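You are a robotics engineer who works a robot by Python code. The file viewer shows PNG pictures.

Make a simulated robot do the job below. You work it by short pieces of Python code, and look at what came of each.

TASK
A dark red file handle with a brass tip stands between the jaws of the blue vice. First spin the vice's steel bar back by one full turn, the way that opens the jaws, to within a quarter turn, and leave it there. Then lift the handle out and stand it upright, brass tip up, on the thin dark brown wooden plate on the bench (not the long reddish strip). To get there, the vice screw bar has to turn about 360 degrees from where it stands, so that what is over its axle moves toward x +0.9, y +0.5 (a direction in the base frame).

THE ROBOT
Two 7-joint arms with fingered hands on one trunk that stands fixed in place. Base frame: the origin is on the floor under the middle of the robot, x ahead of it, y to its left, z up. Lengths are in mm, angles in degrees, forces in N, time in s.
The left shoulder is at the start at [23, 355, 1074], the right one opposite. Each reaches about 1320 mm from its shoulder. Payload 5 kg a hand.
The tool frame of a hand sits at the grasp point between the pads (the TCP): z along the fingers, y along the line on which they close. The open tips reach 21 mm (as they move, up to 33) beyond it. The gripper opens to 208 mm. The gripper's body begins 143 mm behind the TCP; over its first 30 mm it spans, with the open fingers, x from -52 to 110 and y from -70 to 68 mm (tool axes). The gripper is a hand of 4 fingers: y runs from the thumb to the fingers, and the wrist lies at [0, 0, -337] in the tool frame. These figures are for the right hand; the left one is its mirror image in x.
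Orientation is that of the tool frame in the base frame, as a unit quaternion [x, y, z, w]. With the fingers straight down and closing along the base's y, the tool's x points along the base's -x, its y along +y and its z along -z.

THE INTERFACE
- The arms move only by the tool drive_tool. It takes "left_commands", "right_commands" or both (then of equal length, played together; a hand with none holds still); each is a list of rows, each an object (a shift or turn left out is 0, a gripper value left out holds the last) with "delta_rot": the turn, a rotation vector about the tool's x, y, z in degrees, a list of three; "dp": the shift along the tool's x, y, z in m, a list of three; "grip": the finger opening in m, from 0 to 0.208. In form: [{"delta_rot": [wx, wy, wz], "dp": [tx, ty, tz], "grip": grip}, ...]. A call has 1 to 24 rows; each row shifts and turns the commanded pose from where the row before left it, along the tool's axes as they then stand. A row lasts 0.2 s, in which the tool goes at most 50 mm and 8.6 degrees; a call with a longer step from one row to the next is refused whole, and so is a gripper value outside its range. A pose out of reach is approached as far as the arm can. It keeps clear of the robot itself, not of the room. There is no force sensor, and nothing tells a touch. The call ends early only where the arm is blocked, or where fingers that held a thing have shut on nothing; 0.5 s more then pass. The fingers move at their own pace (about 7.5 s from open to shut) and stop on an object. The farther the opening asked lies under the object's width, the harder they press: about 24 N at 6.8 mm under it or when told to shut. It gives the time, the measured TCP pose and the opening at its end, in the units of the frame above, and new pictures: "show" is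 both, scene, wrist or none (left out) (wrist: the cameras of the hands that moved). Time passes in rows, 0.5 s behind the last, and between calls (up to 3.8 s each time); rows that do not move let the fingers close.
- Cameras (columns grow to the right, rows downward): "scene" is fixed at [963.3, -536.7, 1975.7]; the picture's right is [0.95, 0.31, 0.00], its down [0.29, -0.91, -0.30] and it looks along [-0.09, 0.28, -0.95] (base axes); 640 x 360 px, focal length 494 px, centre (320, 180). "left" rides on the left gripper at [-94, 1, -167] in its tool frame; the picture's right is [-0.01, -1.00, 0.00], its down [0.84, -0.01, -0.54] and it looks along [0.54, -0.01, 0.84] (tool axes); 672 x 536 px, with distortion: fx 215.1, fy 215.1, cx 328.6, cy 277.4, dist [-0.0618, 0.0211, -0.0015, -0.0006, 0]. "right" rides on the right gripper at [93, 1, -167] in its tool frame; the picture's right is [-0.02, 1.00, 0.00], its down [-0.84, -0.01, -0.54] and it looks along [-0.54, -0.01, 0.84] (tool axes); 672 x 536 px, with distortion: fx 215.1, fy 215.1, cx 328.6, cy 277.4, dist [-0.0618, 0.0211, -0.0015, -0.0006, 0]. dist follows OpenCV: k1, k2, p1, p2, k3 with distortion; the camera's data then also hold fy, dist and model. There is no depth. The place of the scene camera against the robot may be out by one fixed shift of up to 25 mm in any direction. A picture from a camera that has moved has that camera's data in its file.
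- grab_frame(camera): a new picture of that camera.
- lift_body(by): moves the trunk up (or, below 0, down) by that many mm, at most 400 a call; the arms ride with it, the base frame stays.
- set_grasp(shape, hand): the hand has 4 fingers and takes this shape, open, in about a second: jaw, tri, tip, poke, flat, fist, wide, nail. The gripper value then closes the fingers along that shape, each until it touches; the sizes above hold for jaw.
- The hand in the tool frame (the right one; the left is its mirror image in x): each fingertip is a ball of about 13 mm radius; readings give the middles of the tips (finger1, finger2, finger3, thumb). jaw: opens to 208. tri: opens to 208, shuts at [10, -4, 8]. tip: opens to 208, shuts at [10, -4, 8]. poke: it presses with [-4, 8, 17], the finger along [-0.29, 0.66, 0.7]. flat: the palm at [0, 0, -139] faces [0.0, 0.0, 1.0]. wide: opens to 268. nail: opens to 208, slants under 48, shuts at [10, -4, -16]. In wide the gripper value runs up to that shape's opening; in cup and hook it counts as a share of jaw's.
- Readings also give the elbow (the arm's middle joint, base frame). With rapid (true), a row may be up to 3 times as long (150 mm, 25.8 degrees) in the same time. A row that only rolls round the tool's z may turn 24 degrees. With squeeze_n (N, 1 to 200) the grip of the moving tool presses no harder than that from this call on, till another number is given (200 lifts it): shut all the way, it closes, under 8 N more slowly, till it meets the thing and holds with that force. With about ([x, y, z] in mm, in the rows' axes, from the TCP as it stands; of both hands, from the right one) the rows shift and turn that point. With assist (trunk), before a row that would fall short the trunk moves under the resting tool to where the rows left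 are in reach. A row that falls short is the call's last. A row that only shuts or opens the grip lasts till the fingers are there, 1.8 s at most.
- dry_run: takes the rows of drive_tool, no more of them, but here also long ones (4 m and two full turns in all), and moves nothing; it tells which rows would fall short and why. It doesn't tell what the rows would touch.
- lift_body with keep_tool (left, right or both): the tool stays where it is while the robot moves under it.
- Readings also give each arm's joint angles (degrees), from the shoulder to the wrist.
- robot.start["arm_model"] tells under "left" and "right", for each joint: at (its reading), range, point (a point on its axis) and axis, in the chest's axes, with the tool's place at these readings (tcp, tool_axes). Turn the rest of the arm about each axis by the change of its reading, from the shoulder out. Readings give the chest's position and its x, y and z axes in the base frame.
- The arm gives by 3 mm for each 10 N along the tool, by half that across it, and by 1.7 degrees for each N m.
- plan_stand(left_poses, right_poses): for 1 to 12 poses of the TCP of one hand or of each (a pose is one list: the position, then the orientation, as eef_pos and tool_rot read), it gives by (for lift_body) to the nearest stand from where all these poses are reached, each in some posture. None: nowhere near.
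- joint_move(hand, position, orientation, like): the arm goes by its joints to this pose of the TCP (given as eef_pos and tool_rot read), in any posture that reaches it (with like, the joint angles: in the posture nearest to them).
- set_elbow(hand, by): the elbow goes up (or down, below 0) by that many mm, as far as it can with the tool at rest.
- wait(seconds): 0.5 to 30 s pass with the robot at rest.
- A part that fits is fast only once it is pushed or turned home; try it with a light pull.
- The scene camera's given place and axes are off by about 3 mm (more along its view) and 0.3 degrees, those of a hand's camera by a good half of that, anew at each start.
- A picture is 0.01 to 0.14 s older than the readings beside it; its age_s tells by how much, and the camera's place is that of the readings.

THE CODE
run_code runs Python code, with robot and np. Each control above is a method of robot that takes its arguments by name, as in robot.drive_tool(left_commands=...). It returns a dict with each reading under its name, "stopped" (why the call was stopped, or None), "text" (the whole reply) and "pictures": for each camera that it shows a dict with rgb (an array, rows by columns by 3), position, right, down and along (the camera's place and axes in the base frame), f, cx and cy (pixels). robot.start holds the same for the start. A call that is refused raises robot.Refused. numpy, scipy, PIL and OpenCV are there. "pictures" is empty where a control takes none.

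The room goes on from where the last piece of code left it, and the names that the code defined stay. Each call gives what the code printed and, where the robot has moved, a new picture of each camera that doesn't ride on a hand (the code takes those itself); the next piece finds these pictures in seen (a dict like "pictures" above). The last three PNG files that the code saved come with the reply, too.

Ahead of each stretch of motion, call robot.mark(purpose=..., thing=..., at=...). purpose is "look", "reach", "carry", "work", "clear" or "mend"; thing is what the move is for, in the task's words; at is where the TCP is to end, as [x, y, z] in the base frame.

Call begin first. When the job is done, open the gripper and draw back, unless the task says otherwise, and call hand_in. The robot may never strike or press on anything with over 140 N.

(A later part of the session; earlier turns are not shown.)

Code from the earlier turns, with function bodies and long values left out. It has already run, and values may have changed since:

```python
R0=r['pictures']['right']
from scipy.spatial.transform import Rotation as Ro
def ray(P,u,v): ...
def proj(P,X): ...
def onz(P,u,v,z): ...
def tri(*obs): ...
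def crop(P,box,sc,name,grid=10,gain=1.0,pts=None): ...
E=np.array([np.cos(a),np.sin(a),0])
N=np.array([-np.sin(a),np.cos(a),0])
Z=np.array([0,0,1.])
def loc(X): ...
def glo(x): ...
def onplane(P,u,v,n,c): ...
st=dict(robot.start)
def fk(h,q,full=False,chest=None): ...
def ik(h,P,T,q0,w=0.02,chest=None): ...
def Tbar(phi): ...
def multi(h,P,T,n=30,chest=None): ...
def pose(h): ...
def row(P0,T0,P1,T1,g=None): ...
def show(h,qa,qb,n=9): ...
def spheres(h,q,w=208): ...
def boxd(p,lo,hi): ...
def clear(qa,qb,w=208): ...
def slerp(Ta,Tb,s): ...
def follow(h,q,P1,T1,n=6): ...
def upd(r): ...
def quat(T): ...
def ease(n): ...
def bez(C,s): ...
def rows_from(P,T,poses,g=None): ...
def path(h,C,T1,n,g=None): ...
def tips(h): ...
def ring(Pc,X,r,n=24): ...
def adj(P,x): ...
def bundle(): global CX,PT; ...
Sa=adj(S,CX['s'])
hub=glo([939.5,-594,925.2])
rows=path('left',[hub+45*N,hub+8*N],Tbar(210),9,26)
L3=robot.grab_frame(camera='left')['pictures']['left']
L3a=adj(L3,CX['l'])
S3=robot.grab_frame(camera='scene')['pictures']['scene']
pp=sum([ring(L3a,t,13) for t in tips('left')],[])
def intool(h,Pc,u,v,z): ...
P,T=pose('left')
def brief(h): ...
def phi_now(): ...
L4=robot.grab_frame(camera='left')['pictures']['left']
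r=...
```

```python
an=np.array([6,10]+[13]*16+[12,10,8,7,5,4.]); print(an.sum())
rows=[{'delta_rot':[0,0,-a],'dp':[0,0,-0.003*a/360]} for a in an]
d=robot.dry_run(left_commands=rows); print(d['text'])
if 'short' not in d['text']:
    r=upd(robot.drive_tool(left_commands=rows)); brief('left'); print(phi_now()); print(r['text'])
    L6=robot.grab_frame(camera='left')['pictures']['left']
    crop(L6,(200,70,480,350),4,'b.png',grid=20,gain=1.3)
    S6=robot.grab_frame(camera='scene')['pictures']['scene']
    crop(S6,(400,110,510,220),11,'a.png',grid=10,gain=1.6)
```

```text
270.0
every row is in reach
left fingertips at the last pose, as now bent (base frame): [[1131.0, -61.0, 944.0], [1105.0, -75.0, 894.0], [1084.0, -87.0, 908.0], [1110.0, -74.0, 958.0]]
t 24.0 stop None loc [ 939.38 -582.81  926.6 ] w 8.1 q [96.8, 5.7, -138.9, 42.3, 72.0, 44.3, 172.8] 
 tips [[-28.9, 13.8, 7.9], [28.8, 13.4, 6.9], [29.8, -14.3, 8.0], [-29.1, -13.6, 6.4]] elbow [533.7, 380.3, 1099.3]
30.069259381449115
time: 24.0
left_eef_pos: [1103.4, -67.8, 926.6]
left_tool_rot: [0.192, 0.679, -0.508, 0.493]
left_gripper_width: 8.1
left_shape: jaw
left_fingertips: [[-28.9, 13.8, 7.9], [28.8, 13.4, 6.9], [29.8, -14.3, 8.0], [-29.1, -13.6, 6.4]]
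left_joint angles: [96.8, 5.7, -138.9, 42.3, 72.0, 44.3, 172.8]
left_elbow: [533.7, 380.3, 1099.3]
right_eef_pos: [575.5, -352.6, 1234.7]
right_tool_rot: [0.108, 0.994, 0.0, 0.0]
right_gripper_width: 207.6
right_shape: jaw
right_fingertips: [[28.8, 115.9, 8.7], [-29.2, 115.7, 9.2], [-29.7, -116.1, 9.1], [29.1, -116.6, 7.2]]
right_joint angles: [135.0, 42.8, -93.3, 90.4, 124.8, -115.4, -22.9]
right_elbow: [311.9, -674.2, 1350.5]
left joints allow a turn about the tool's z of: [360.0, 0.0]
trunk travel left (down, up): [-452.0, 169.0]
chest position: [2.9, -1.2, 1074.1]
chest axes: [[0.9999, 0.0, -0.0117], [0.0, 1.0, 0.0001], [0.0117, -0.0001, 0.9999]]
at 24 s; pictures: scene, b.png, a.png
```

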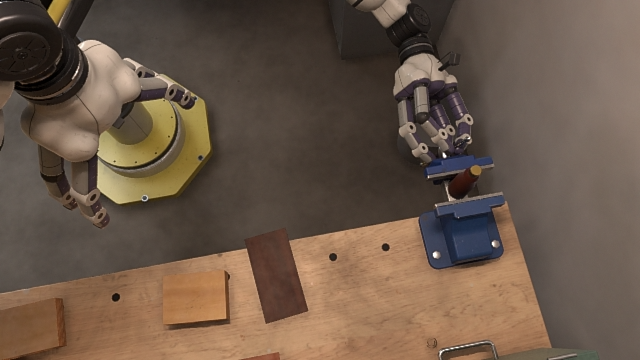

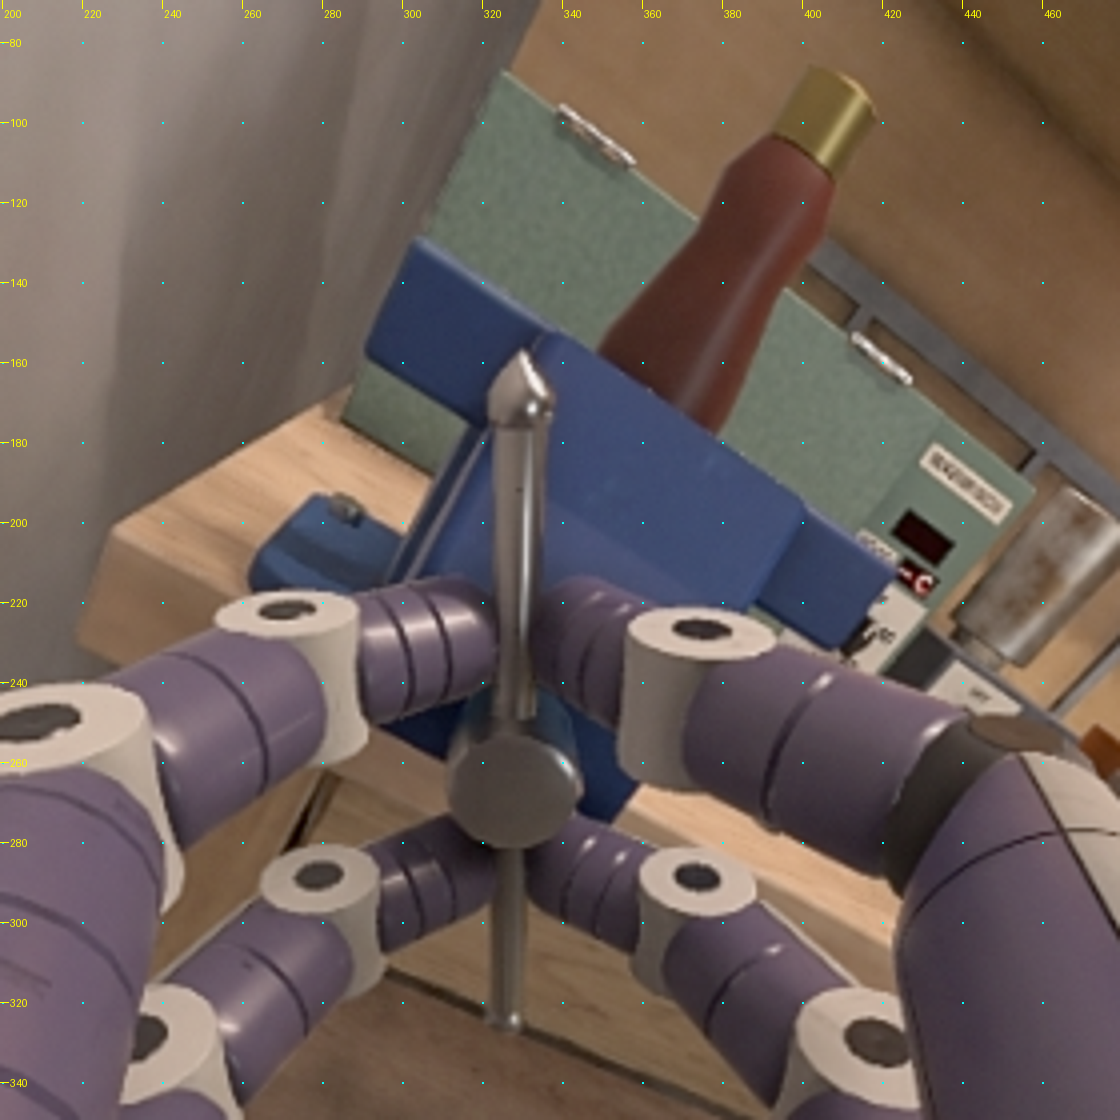

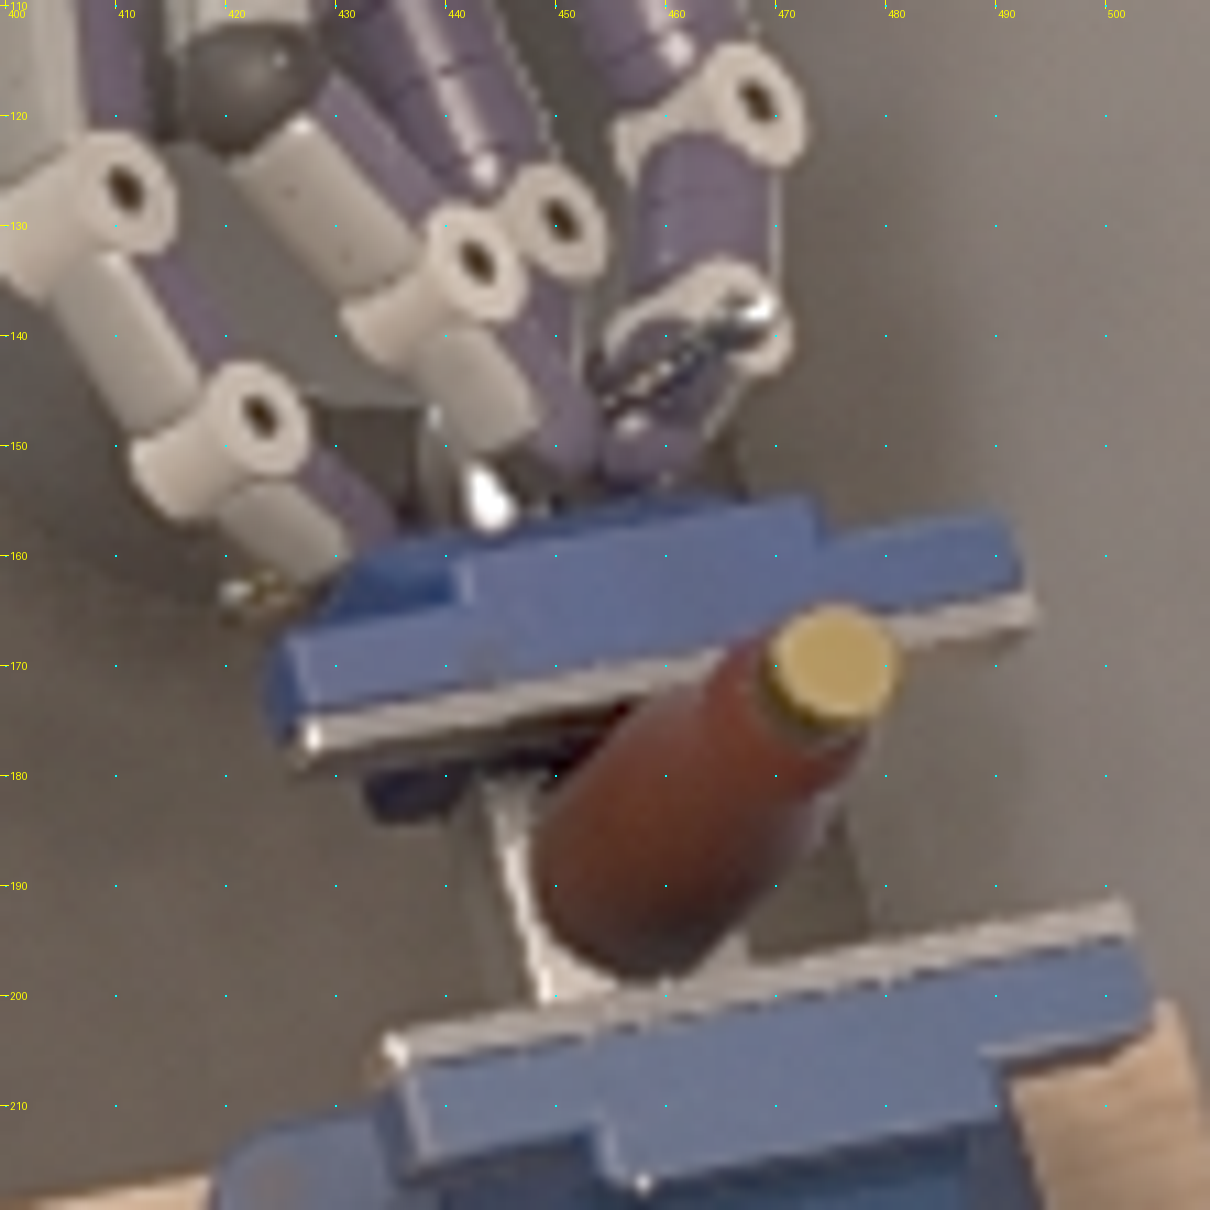

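```python
P,T=pose('left')
Pb=P+230*N-40*E+30*Z
robot.mark(purpose='clear',thing="the vice's steel bar",at=Pb.round().tolist())
poses=[]
for s in ease(14):
    p=bez([P,P+150*N,Pb],s); k=np.clip(((p-P)@N-45)/185,0,1)
    poses.append((p,Tbar(210-20*k)))
rows=[{'grip':0.036}]+rows_from(P,T,poses,60)
d=robot.dry_run(left_commands=rows); print(d['text'])
if 'short' not in d['text']:
    r=upd(robot.drive_tool(left_commands=rows)); brief('left')
    L7=robot.grab_frame(camera='left')['pictures']['left']
    crop(L7,(230,110,450,330),5,'b.png',grid=20,gain=1.3)
    S7=robot.grab_frame(camera='scene')['pictures']['scene']
    crop(S7,(410,125,520,235),11,'a.png',grid=10,gain=1.6)
L6a=adj(L6,CX['l']); R0a=adj(R0,CX['r'])
tp=tri((Sa,475.5,169.7),(L6a,410.5,92.5)); print('tip',loc(tp[0]),tp[1])
nn=loc(tp[0])[1]
for a_,b_ in [((402,85.8),(418.7,99.5)),((392,102.5),(408,114.5)),((381.5,111),(405.7,129.5)),((373.5,127),(394.5,143)),((351.5,154),(381.5,174.5))]:
    print(loc(onplane(L6a,*a_,N,nn)),loc(onplane(L6a,*b_,N,nn)))
for z in [935,940,945,950,955]:
    print(z,loc(onz(Sa,446,192,z)),loc(onz(Sa,467,195,z)),loc(onz(R0a,413,356.5,z)))
```

```text
every row is in reach
left fingertips at the last pose, as now bent (base frame): [[980.0, 118.0, 982.0], [971.0, 114.0, 925.0], [947.0, 100.0, 930.0], [955.0, 105.0, 987.0]]
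t 28.3 stop None loc [ 900.58 -353.85  953.7 ] w 59.7 q [103.7, 38.0, -125.7, 82.3, 59.1, 34.3, 140.6] 
 tips [[-29.0, 43.1, 8.0], [28.7, 43.0, 7.5], [29.4, -43.3, 8.8], [-28.7, -41.3, 8.9]] elbow [437.4, 644.7, 1144.2]
tip [ 937.82 -684.8  1085.75] [0.36 0.36]
[ 948.01 -684.8  1085.15] [ 926.77 -684.8  1085.8 ]
[ 948.09 -684.8  1069.91] [ 927.76 -684.8  1070.82]
[ 952.84 -684.8  1058.86] [ 921.18 -684.8  1059.6 ]
[ 951.6  -684.8  1043.54] [ 923.41 -684.8  1043.68]
[ 957.37 -684.8  1010.62] [ 916.09 -684.8  1011.13]
935 [ 918.8 -682.4  935. ] [ 962.52 -697.44  935.  ] [ 925.05 -713.83  935.  ]
940 [ 917.22 -683.57  940.  ] [ 960.73 -698.53  940.  ] [ 918.02 -711.77  940.  ]
945 [ 915.64 -684.73  945.  ] [ 958.94 -699.63  945.  ] [ 911.   -709.71  945.  ]
950 [ 914.06 -685.9   950.  ] [ 957.16 -700.72  950.  ] [ 903.98 -707.65  950.  ]
955 [ 912.48 -687.07  955.  ] [ 955.37 -701.82  955.  ] [ 896.95 -705.59  955.  ]
at 28 s; pictures: scene, b.png, a.png
```

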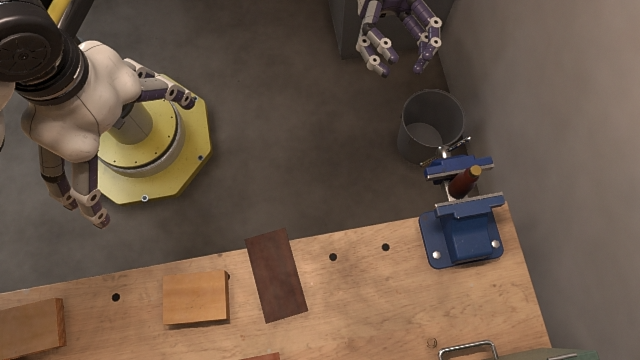

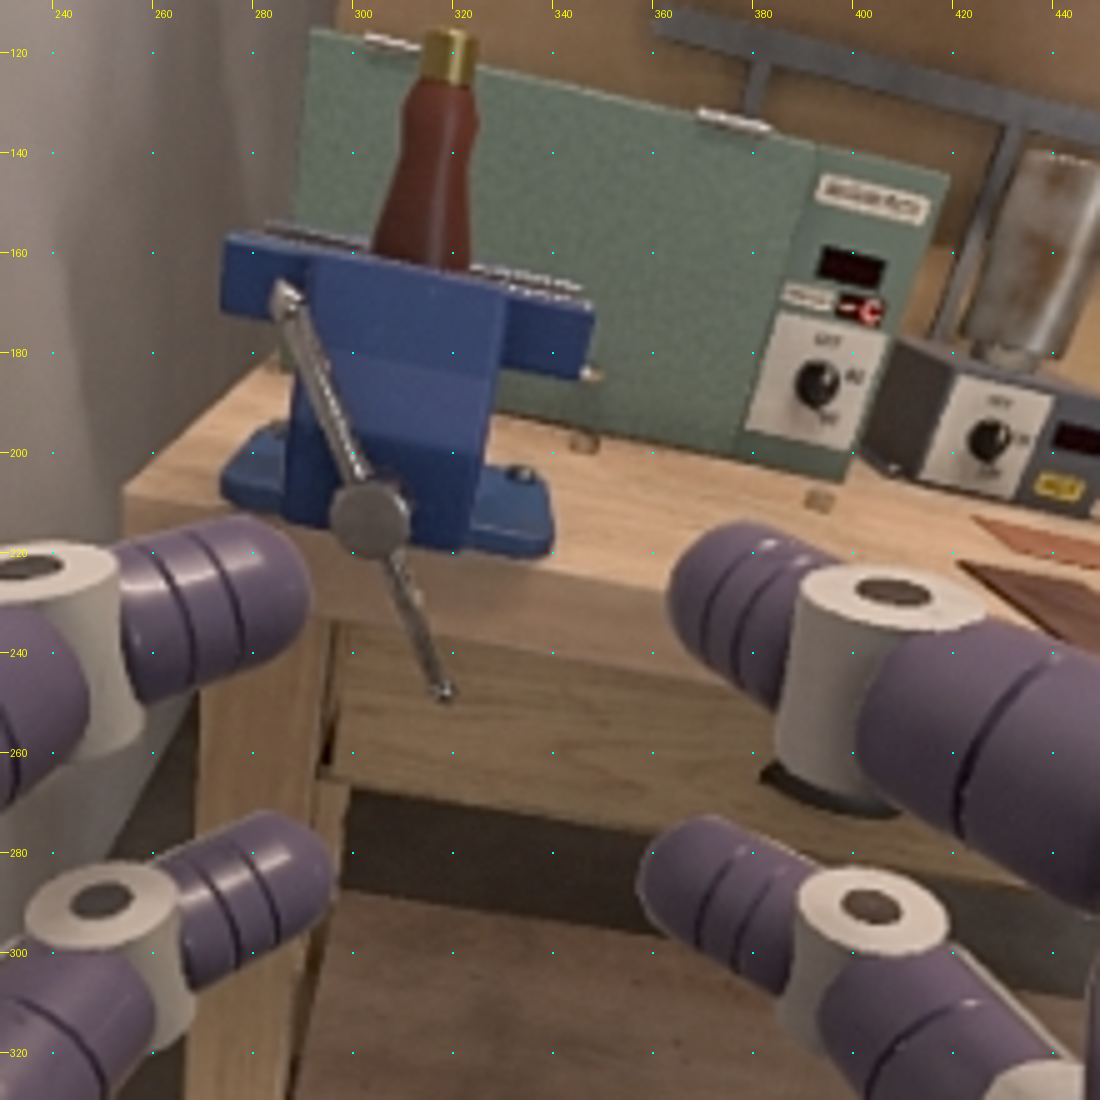

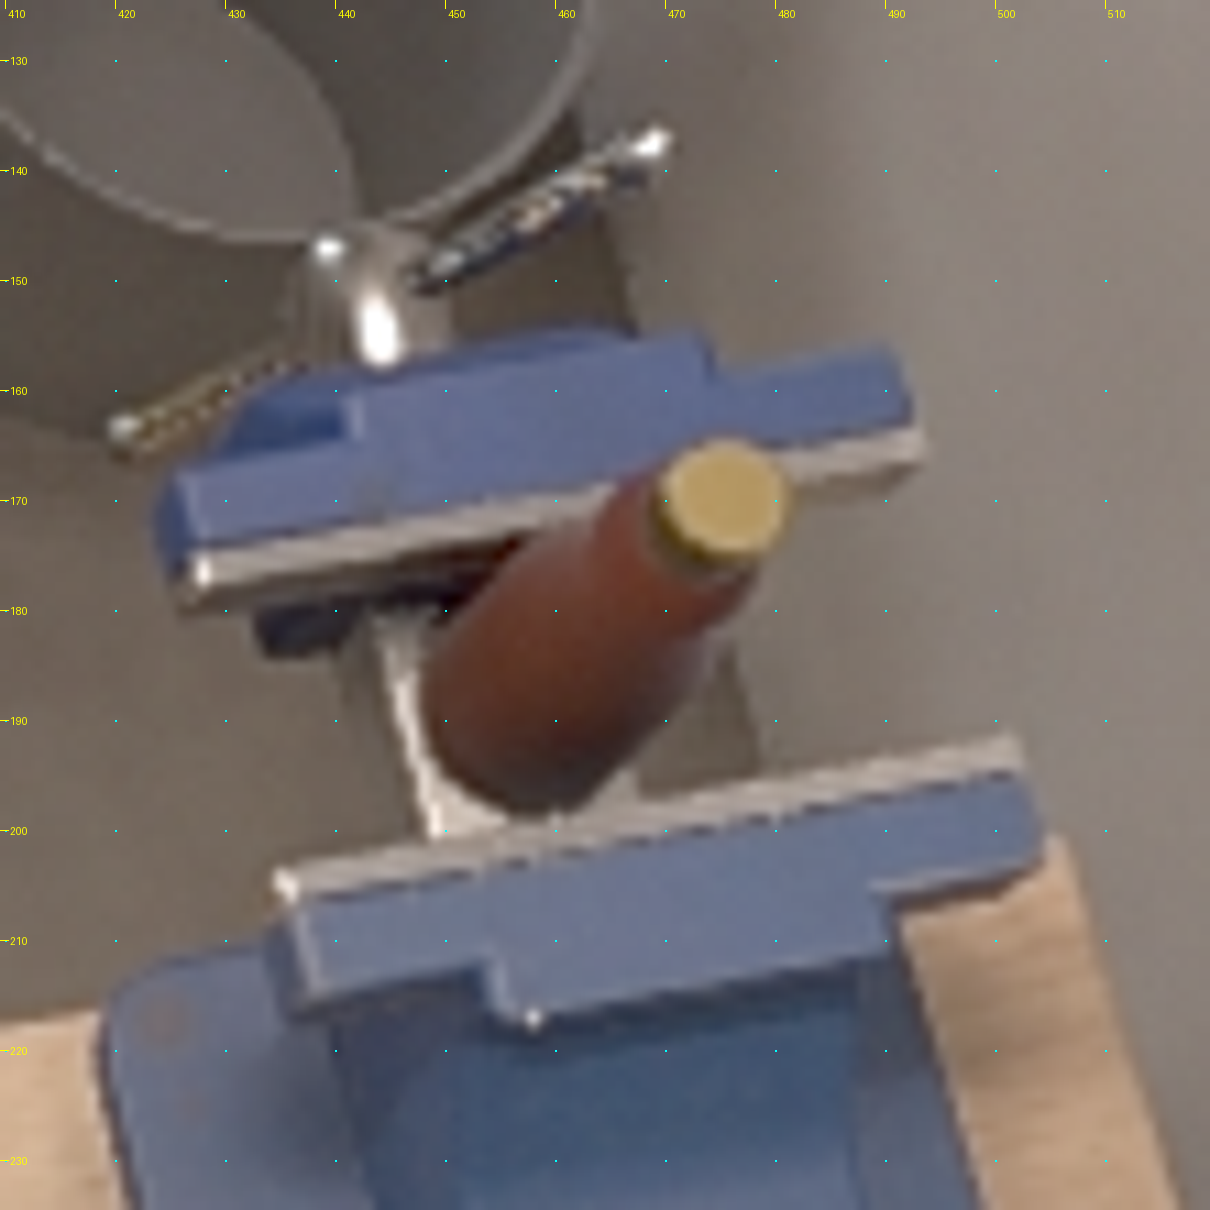

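```python
def Tg(yaw,pit):
    h=np.array([np.cos(np.radians(yaw)),np.sin(np.radians(yaw)),0]); c,s=np.cos(np.radians(pit)),np.sin(np.radians(pit))
    z=c*h-s*Z; x=-s*h-c*Z; return np.stack([x,np.cross(z,x),z],1)
PIN=np.array([29,0,8.])
neck=glo([938.3,-684.8,1046]); TG=Tg(10,35); PG=neck-TG@PIN
robot.mark(purpose='reach',thing='the dark red file handle',at=PG.round().tolist())
rows=path('right',[PG-220*TG[:,2],PG-70*TG[:,2]],TG,24,70)
d=robot.dry_run(right_commands=rows); print(d['text'])
P,T=pose('right'); PL=glo([520,-797,1046-59])-Tg(5,35)@PIN
d2=robot.dry_run(right_commands=rows_from(P,T,[(PG-70*TG[:,2],TG),(PG,TG),(PG+95*Z,TG),(PL+100*Z,Tg(5,35)),(PL,Tg(5,35)),(PL-120*Tg(5,35)[:,2],Tg(5,35))])); print(d2['text'])
if 'short' not in d['text'] and 'short' not in d2['text']:
    r=upd(robot.drive_tool(right_commands=rows)); brief('right'); cmdP,cmdT=PG-70*TG[:,2],TG; print(loc(cmdP))
    R1=robot.grab_frame(camera='right')['pictures']['right']; R1a=adj(R1,CX['r'])
    crop(R1a,(0,0,672,536),2,'a.png',grid=50,gain=1.2,pts=[neck,glo([938.3,-684.8,1085]),glo([938.3,-684.8,941])])
```

```text
every row is in reach
right fingertips at the last pose, as now bent (base frame): [[1074.0, -54.0, 1085.0], [1107.0, -48.0, 1132.0], [1147.0, -277.0, 1133.0], [1114.0, -284.0, 1086.0]]
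every row is in reach
right fingertips at the last pose, as now bent (base frame): [[728.0, -349.0, 1055.0], [761.0, -346.0, 1103.0], [781.0, -577.0, 1103.0], [747.0, -581.0, 1056.0]]
t 33.5 stop None loc [ 892.79 -670.16 1112.8 ] w 68.9 q [115.3, 21.9, -105.5, 68.0, 76.6, -49.9, -43.2] 
 tips [[29.0, 47.6, 8.8], [-28.8, 48.0, 8.4], [-30.2, -47.9, 9.0], [28.6, -46.8, 9.6]] elbow [469.1, -512.5, 1271.4]
[ 893.43 -669.96 1114.49]
at 33 s; pictures: scene, a.png
```

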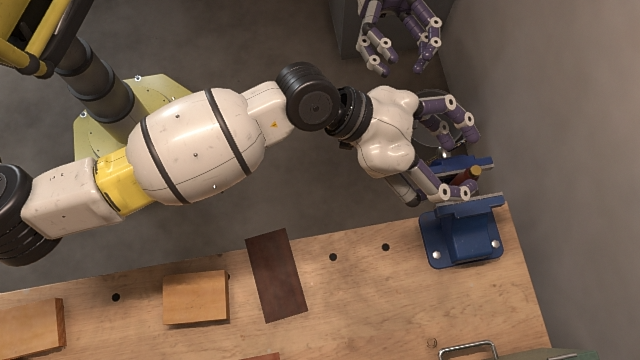

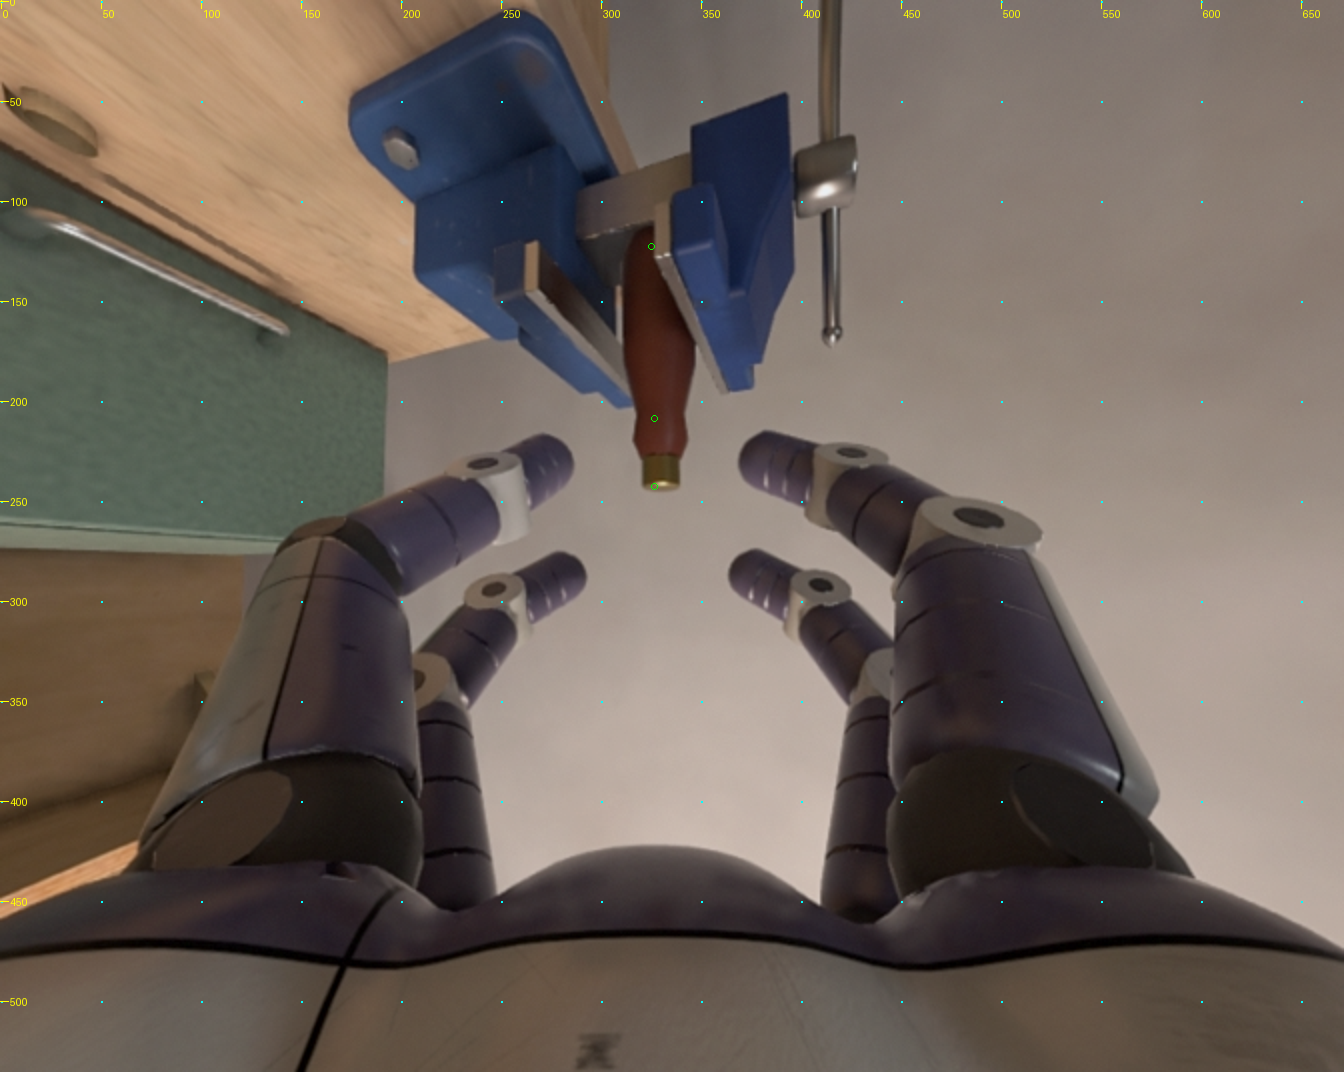

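```python
pp=sum([ring(R1a,t,13) for t in tips('right')],[])
crop(R1a,(250,95,410,310),6,'a.png',grid=10,gain=1.7,pts=pp+[neck,glo([938.3,-684.8,1085]),glo([938.3,-684.8,941])])
L8=robot.grab_frame(camera='left')['pictures']['left']; L8a=adj(L8,CX['l'])
pp=sum([ring(L8a,t,13,12) for t in tips('right')],[])
crop(L8a,(280,60,400,180),10,'b.png',grid=10,gain=1.4,pts=pp+[neck,glo([938.3,-684.8,1085])])
S8=robot.grab_frame(camera='scene')['pictures']['scene']; S8a=adj(S8,CX['s'])
pp=sum([ring(S8a,t,13,12) for t in tips('right')],[])
crop(S8a,(400,110,510,220),10,'c.png',grid=10,gain=1.6,pts=pp+[glo([938.3,-684.8,1085])])
```

```text
at 33 s; pictures: a.png, b.png, c.png
```

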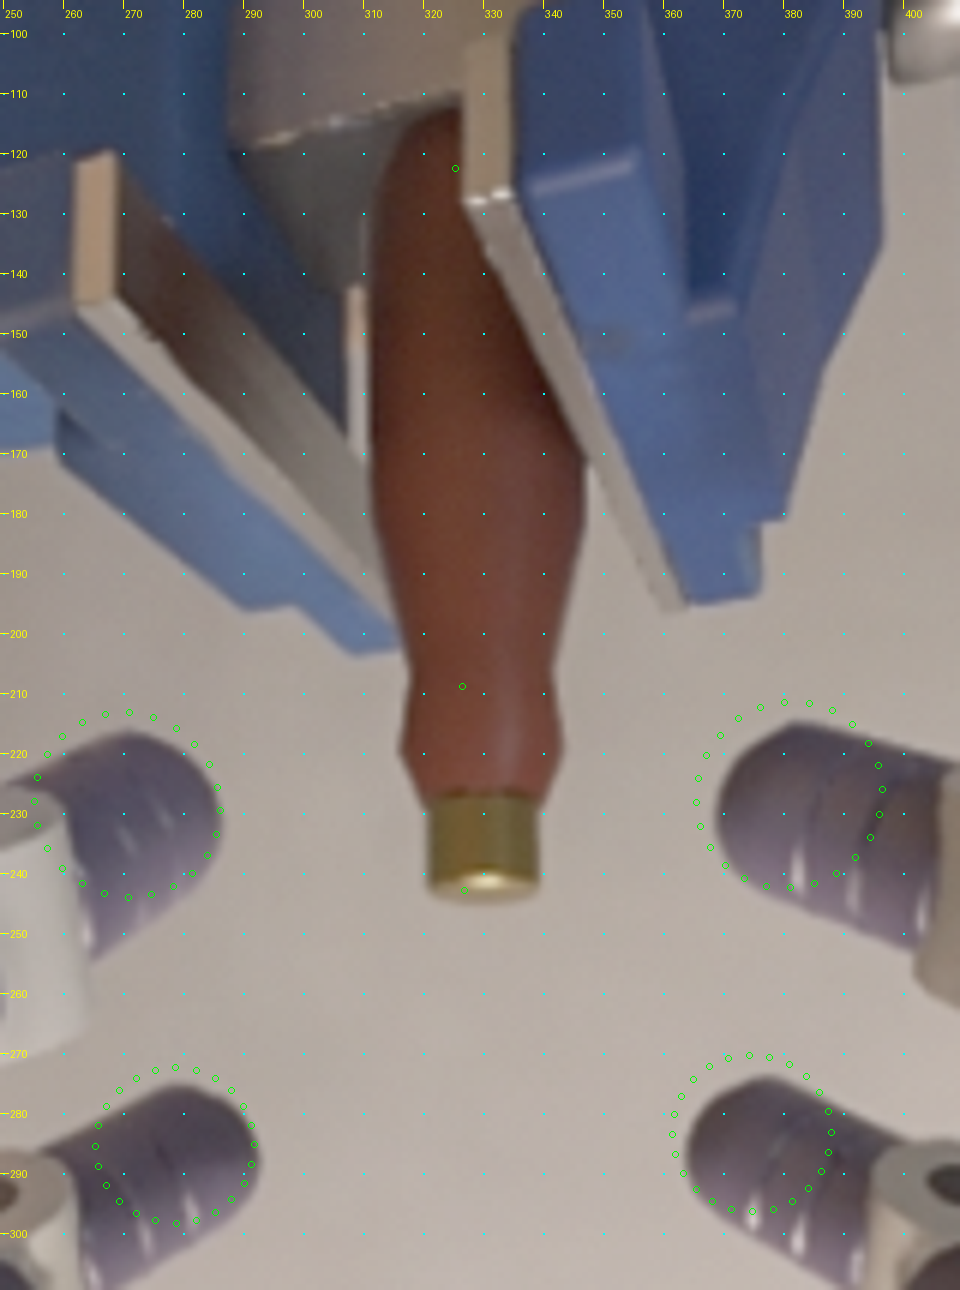

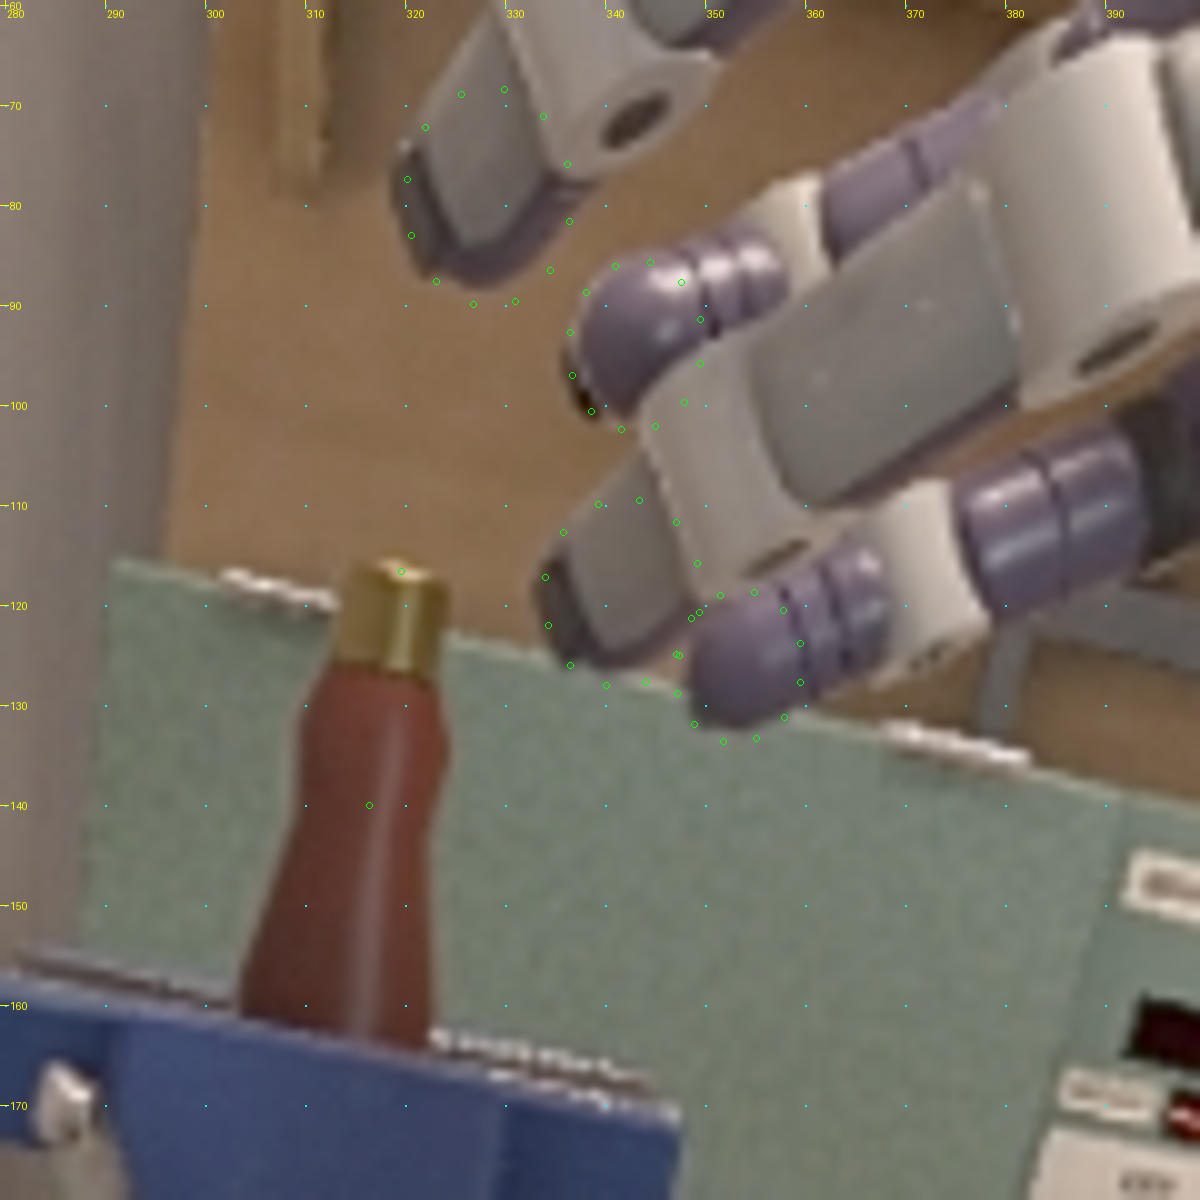

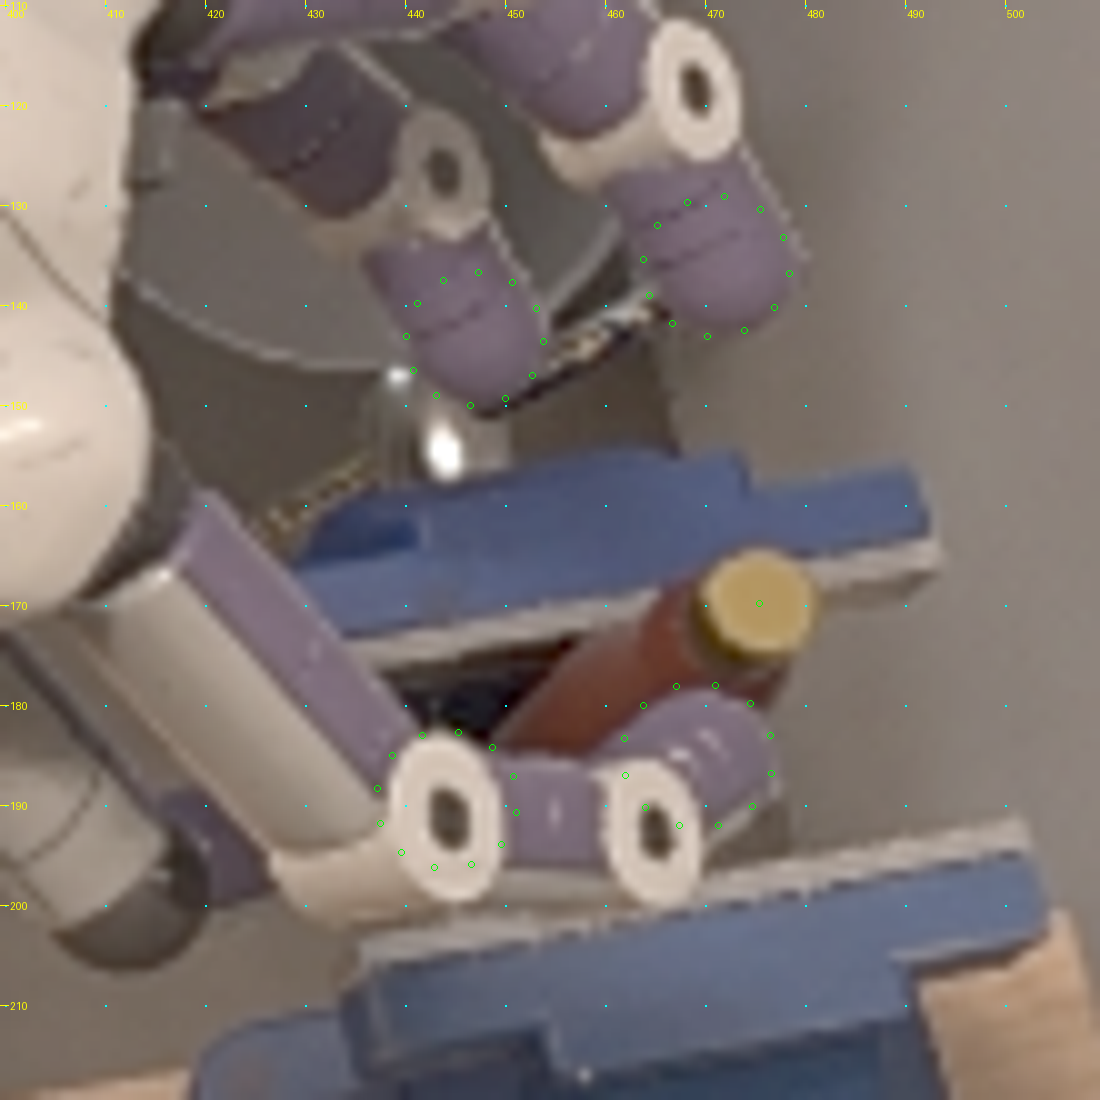

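```python
def go(C,T1,n,g=None,pre=[],**kw):
    global cmdP,cmdT
    rows=pre+rows_from(cmdP,cmdT,[(bez([cmdP]+C,s),slerp(cmdT,T1,s)) for s in ease(n)],g)
    r=upd(robot.drive_tool(right_commands=rows,**kw)); cmdP,cmdT=np.array(C[-1]),T1; brief('right'); print('cmd',loc(cmdP)); return r
def look():
    return [adj(robot.grab_frame(camera=c)['pictures'][c],CX[c[0]]) for c in('right','left','scene')]
PG=PG-3*Z+1.3*TG[:,1]
go([PG],TG,9,44)
R2,L9,S9=look()
crop(R2,(250,120,410,310),6,'a.png',grid=10,gain=1.7)
crop(L9,(270,70,390,190),9,'b.png',grid=10,gain=1.4,pts=sum([ring(L9,t,13,12) for t in tips('right')],[])+[tips('right')[[0,3]].mean(0)])
crop(S9,(420,120,520,220),10,'c.png',grid=10,gain=1.6)
print(loc(tips('right')[[0,3]].mean(0)))
```

```text
t 35.8 stop None loc [ 946.41 -685.75 1071.4 ] w 44.0 q [110.0, 16.4, -105.0, 56.4, 78.2, -46.3, -49.1] 
 tips [[29.6, 34.3, 8.8], [-29.4, 33.9, 8.3], [-29.1, -34.4, 7.3], [28.5, -35.2, 7.9]] elbow [500.4, -465.1, 1230.6]
cmd [ 948.28 -686.73 1071.34]
[ 936.85 -682.95 1042.86]
at 36 s; pictures: scene, a.png, b.png, c.png
```

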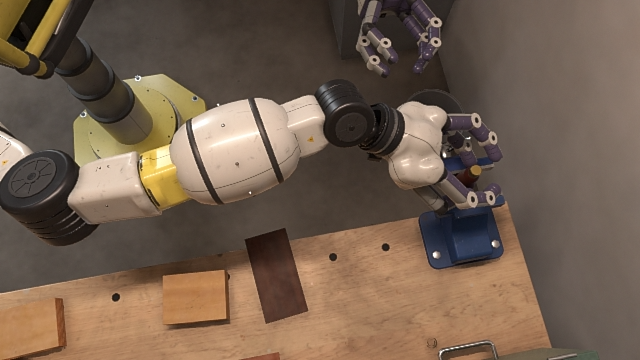

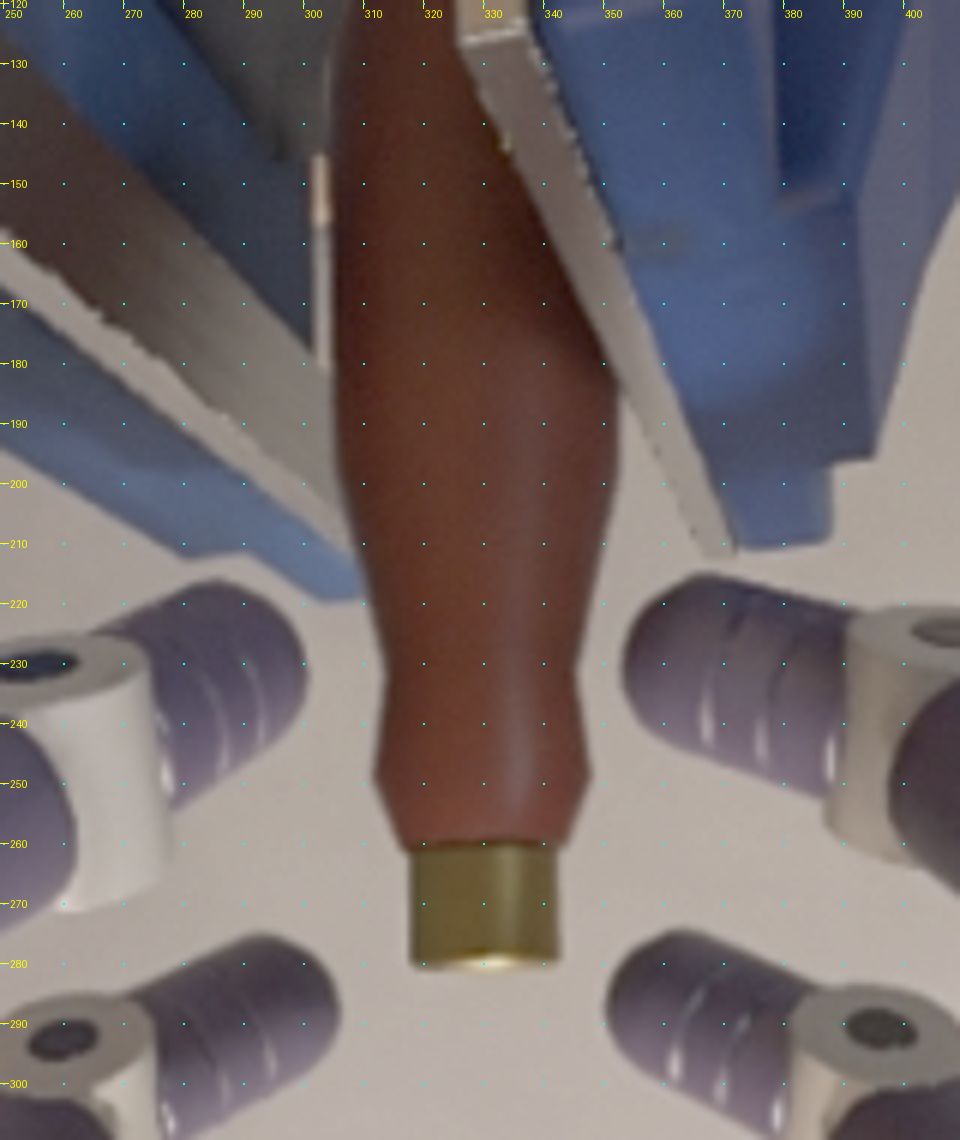

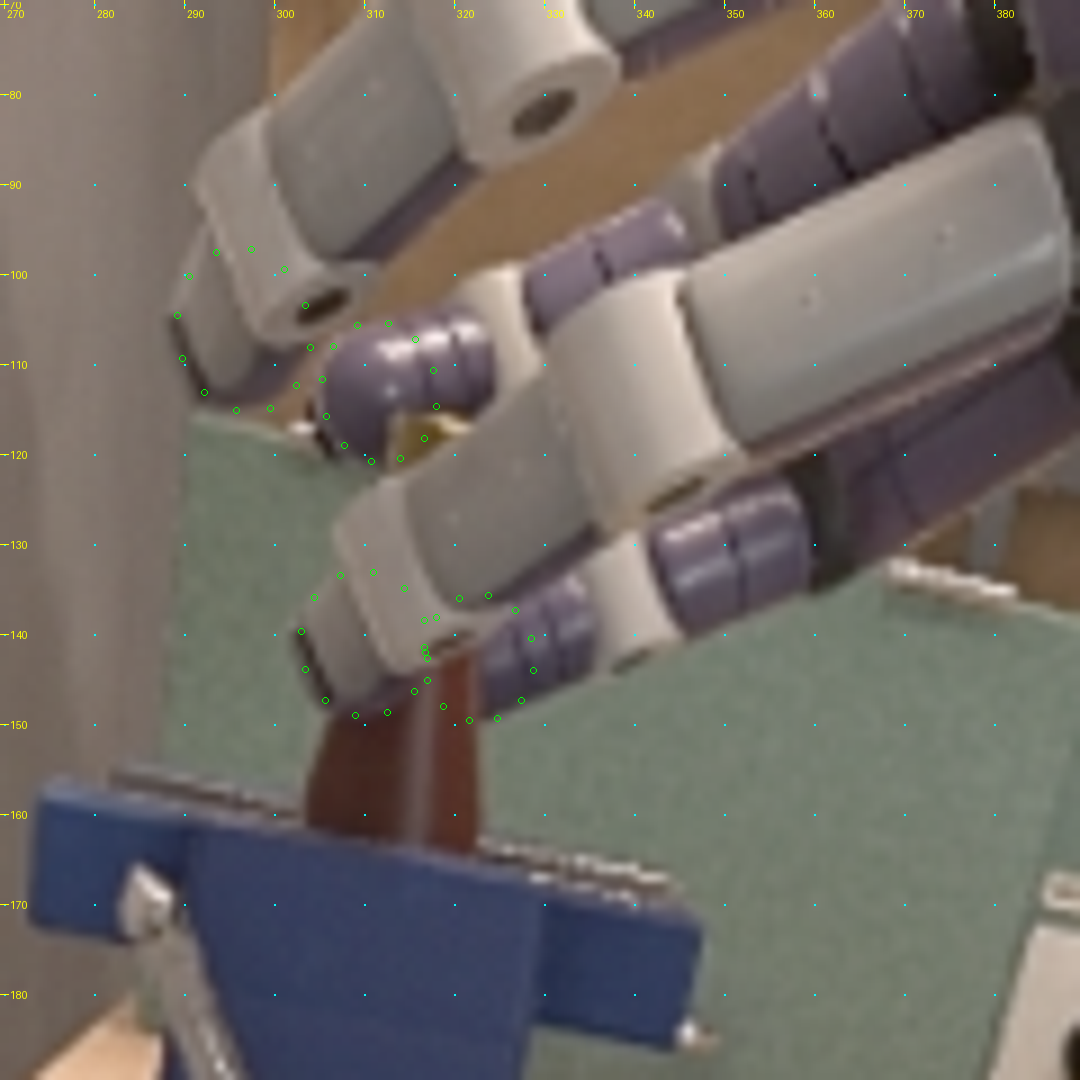

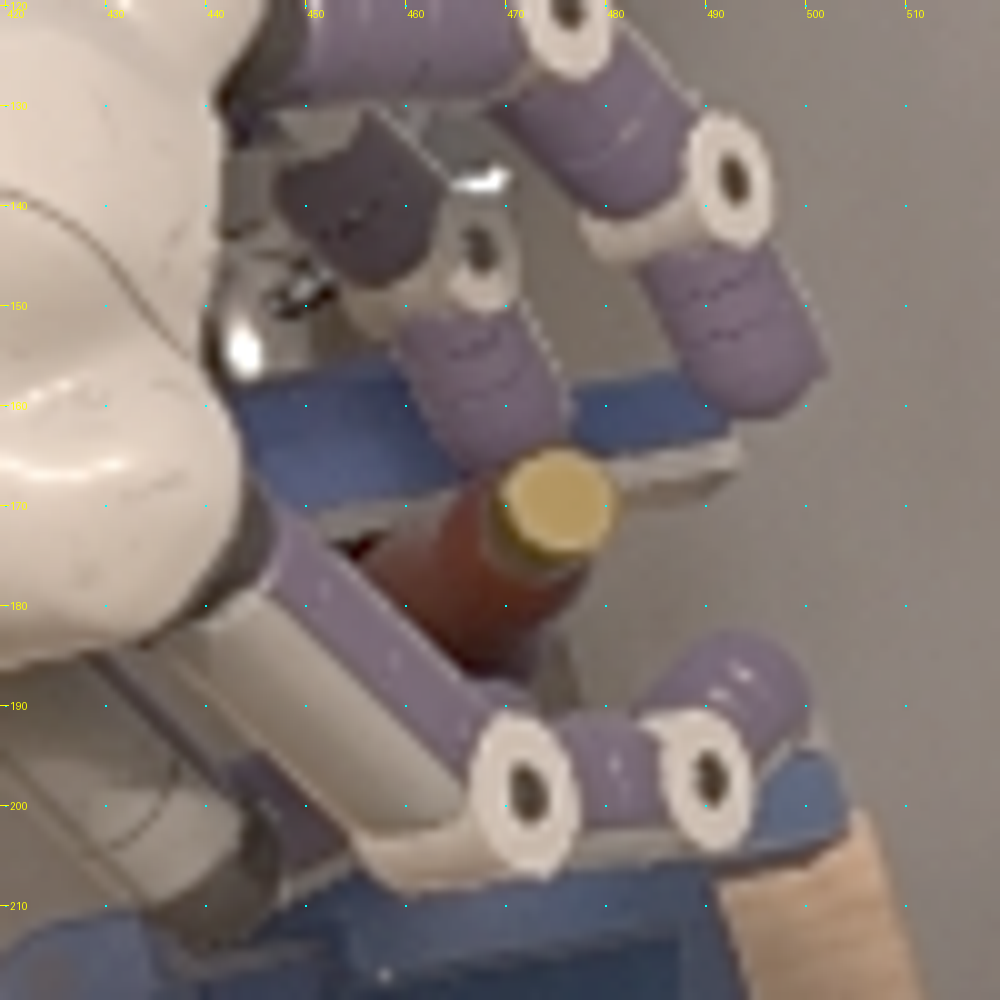

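```python
hd=np.array([np.cos(np.radians(10)),np.sin(np.radians(10)),0])
PG=PG+2*TG[:,1]+0.7*hd+1.0*Z
r=upd(robot.drive_tool(right_commands=[row(cmdP,cmdT,PG,TG,38),{'grip':0.034},{'grip':0.018},{},{}],squeeze_n=20)); cmdP=PG.copy(); brief('right')
R3,L10,S10=look(); Pgrasp=pose('right')[0]
crop(R3,(250,120,410,310),6,'a.png',grid=10,gain=1.7)
crop(L10,(270,70,390,190),9,'b.png',grid=10,gain=1.4)
crop(S10,(420,120,520,220),10,'c.png',grid=10,gain=1.6)
```

```text
t 37.4 stop None loc [ 947.92 -684.63 1073.1 ] w 26.4 q [110.0, 16.1, -104.9, 56.1, 78.2, -46.4, -49.1] 
 tips [[27.8, 23.2, 7.2], [-28.7, 10.1, 2.7], [-28.6, -9.6, 3.5], [29.2, -25.7, 6.9]] elbow [496.6, -463.9, 1229.2]
at 37 s; pictures: scene, a.png, b.png, c.png
```

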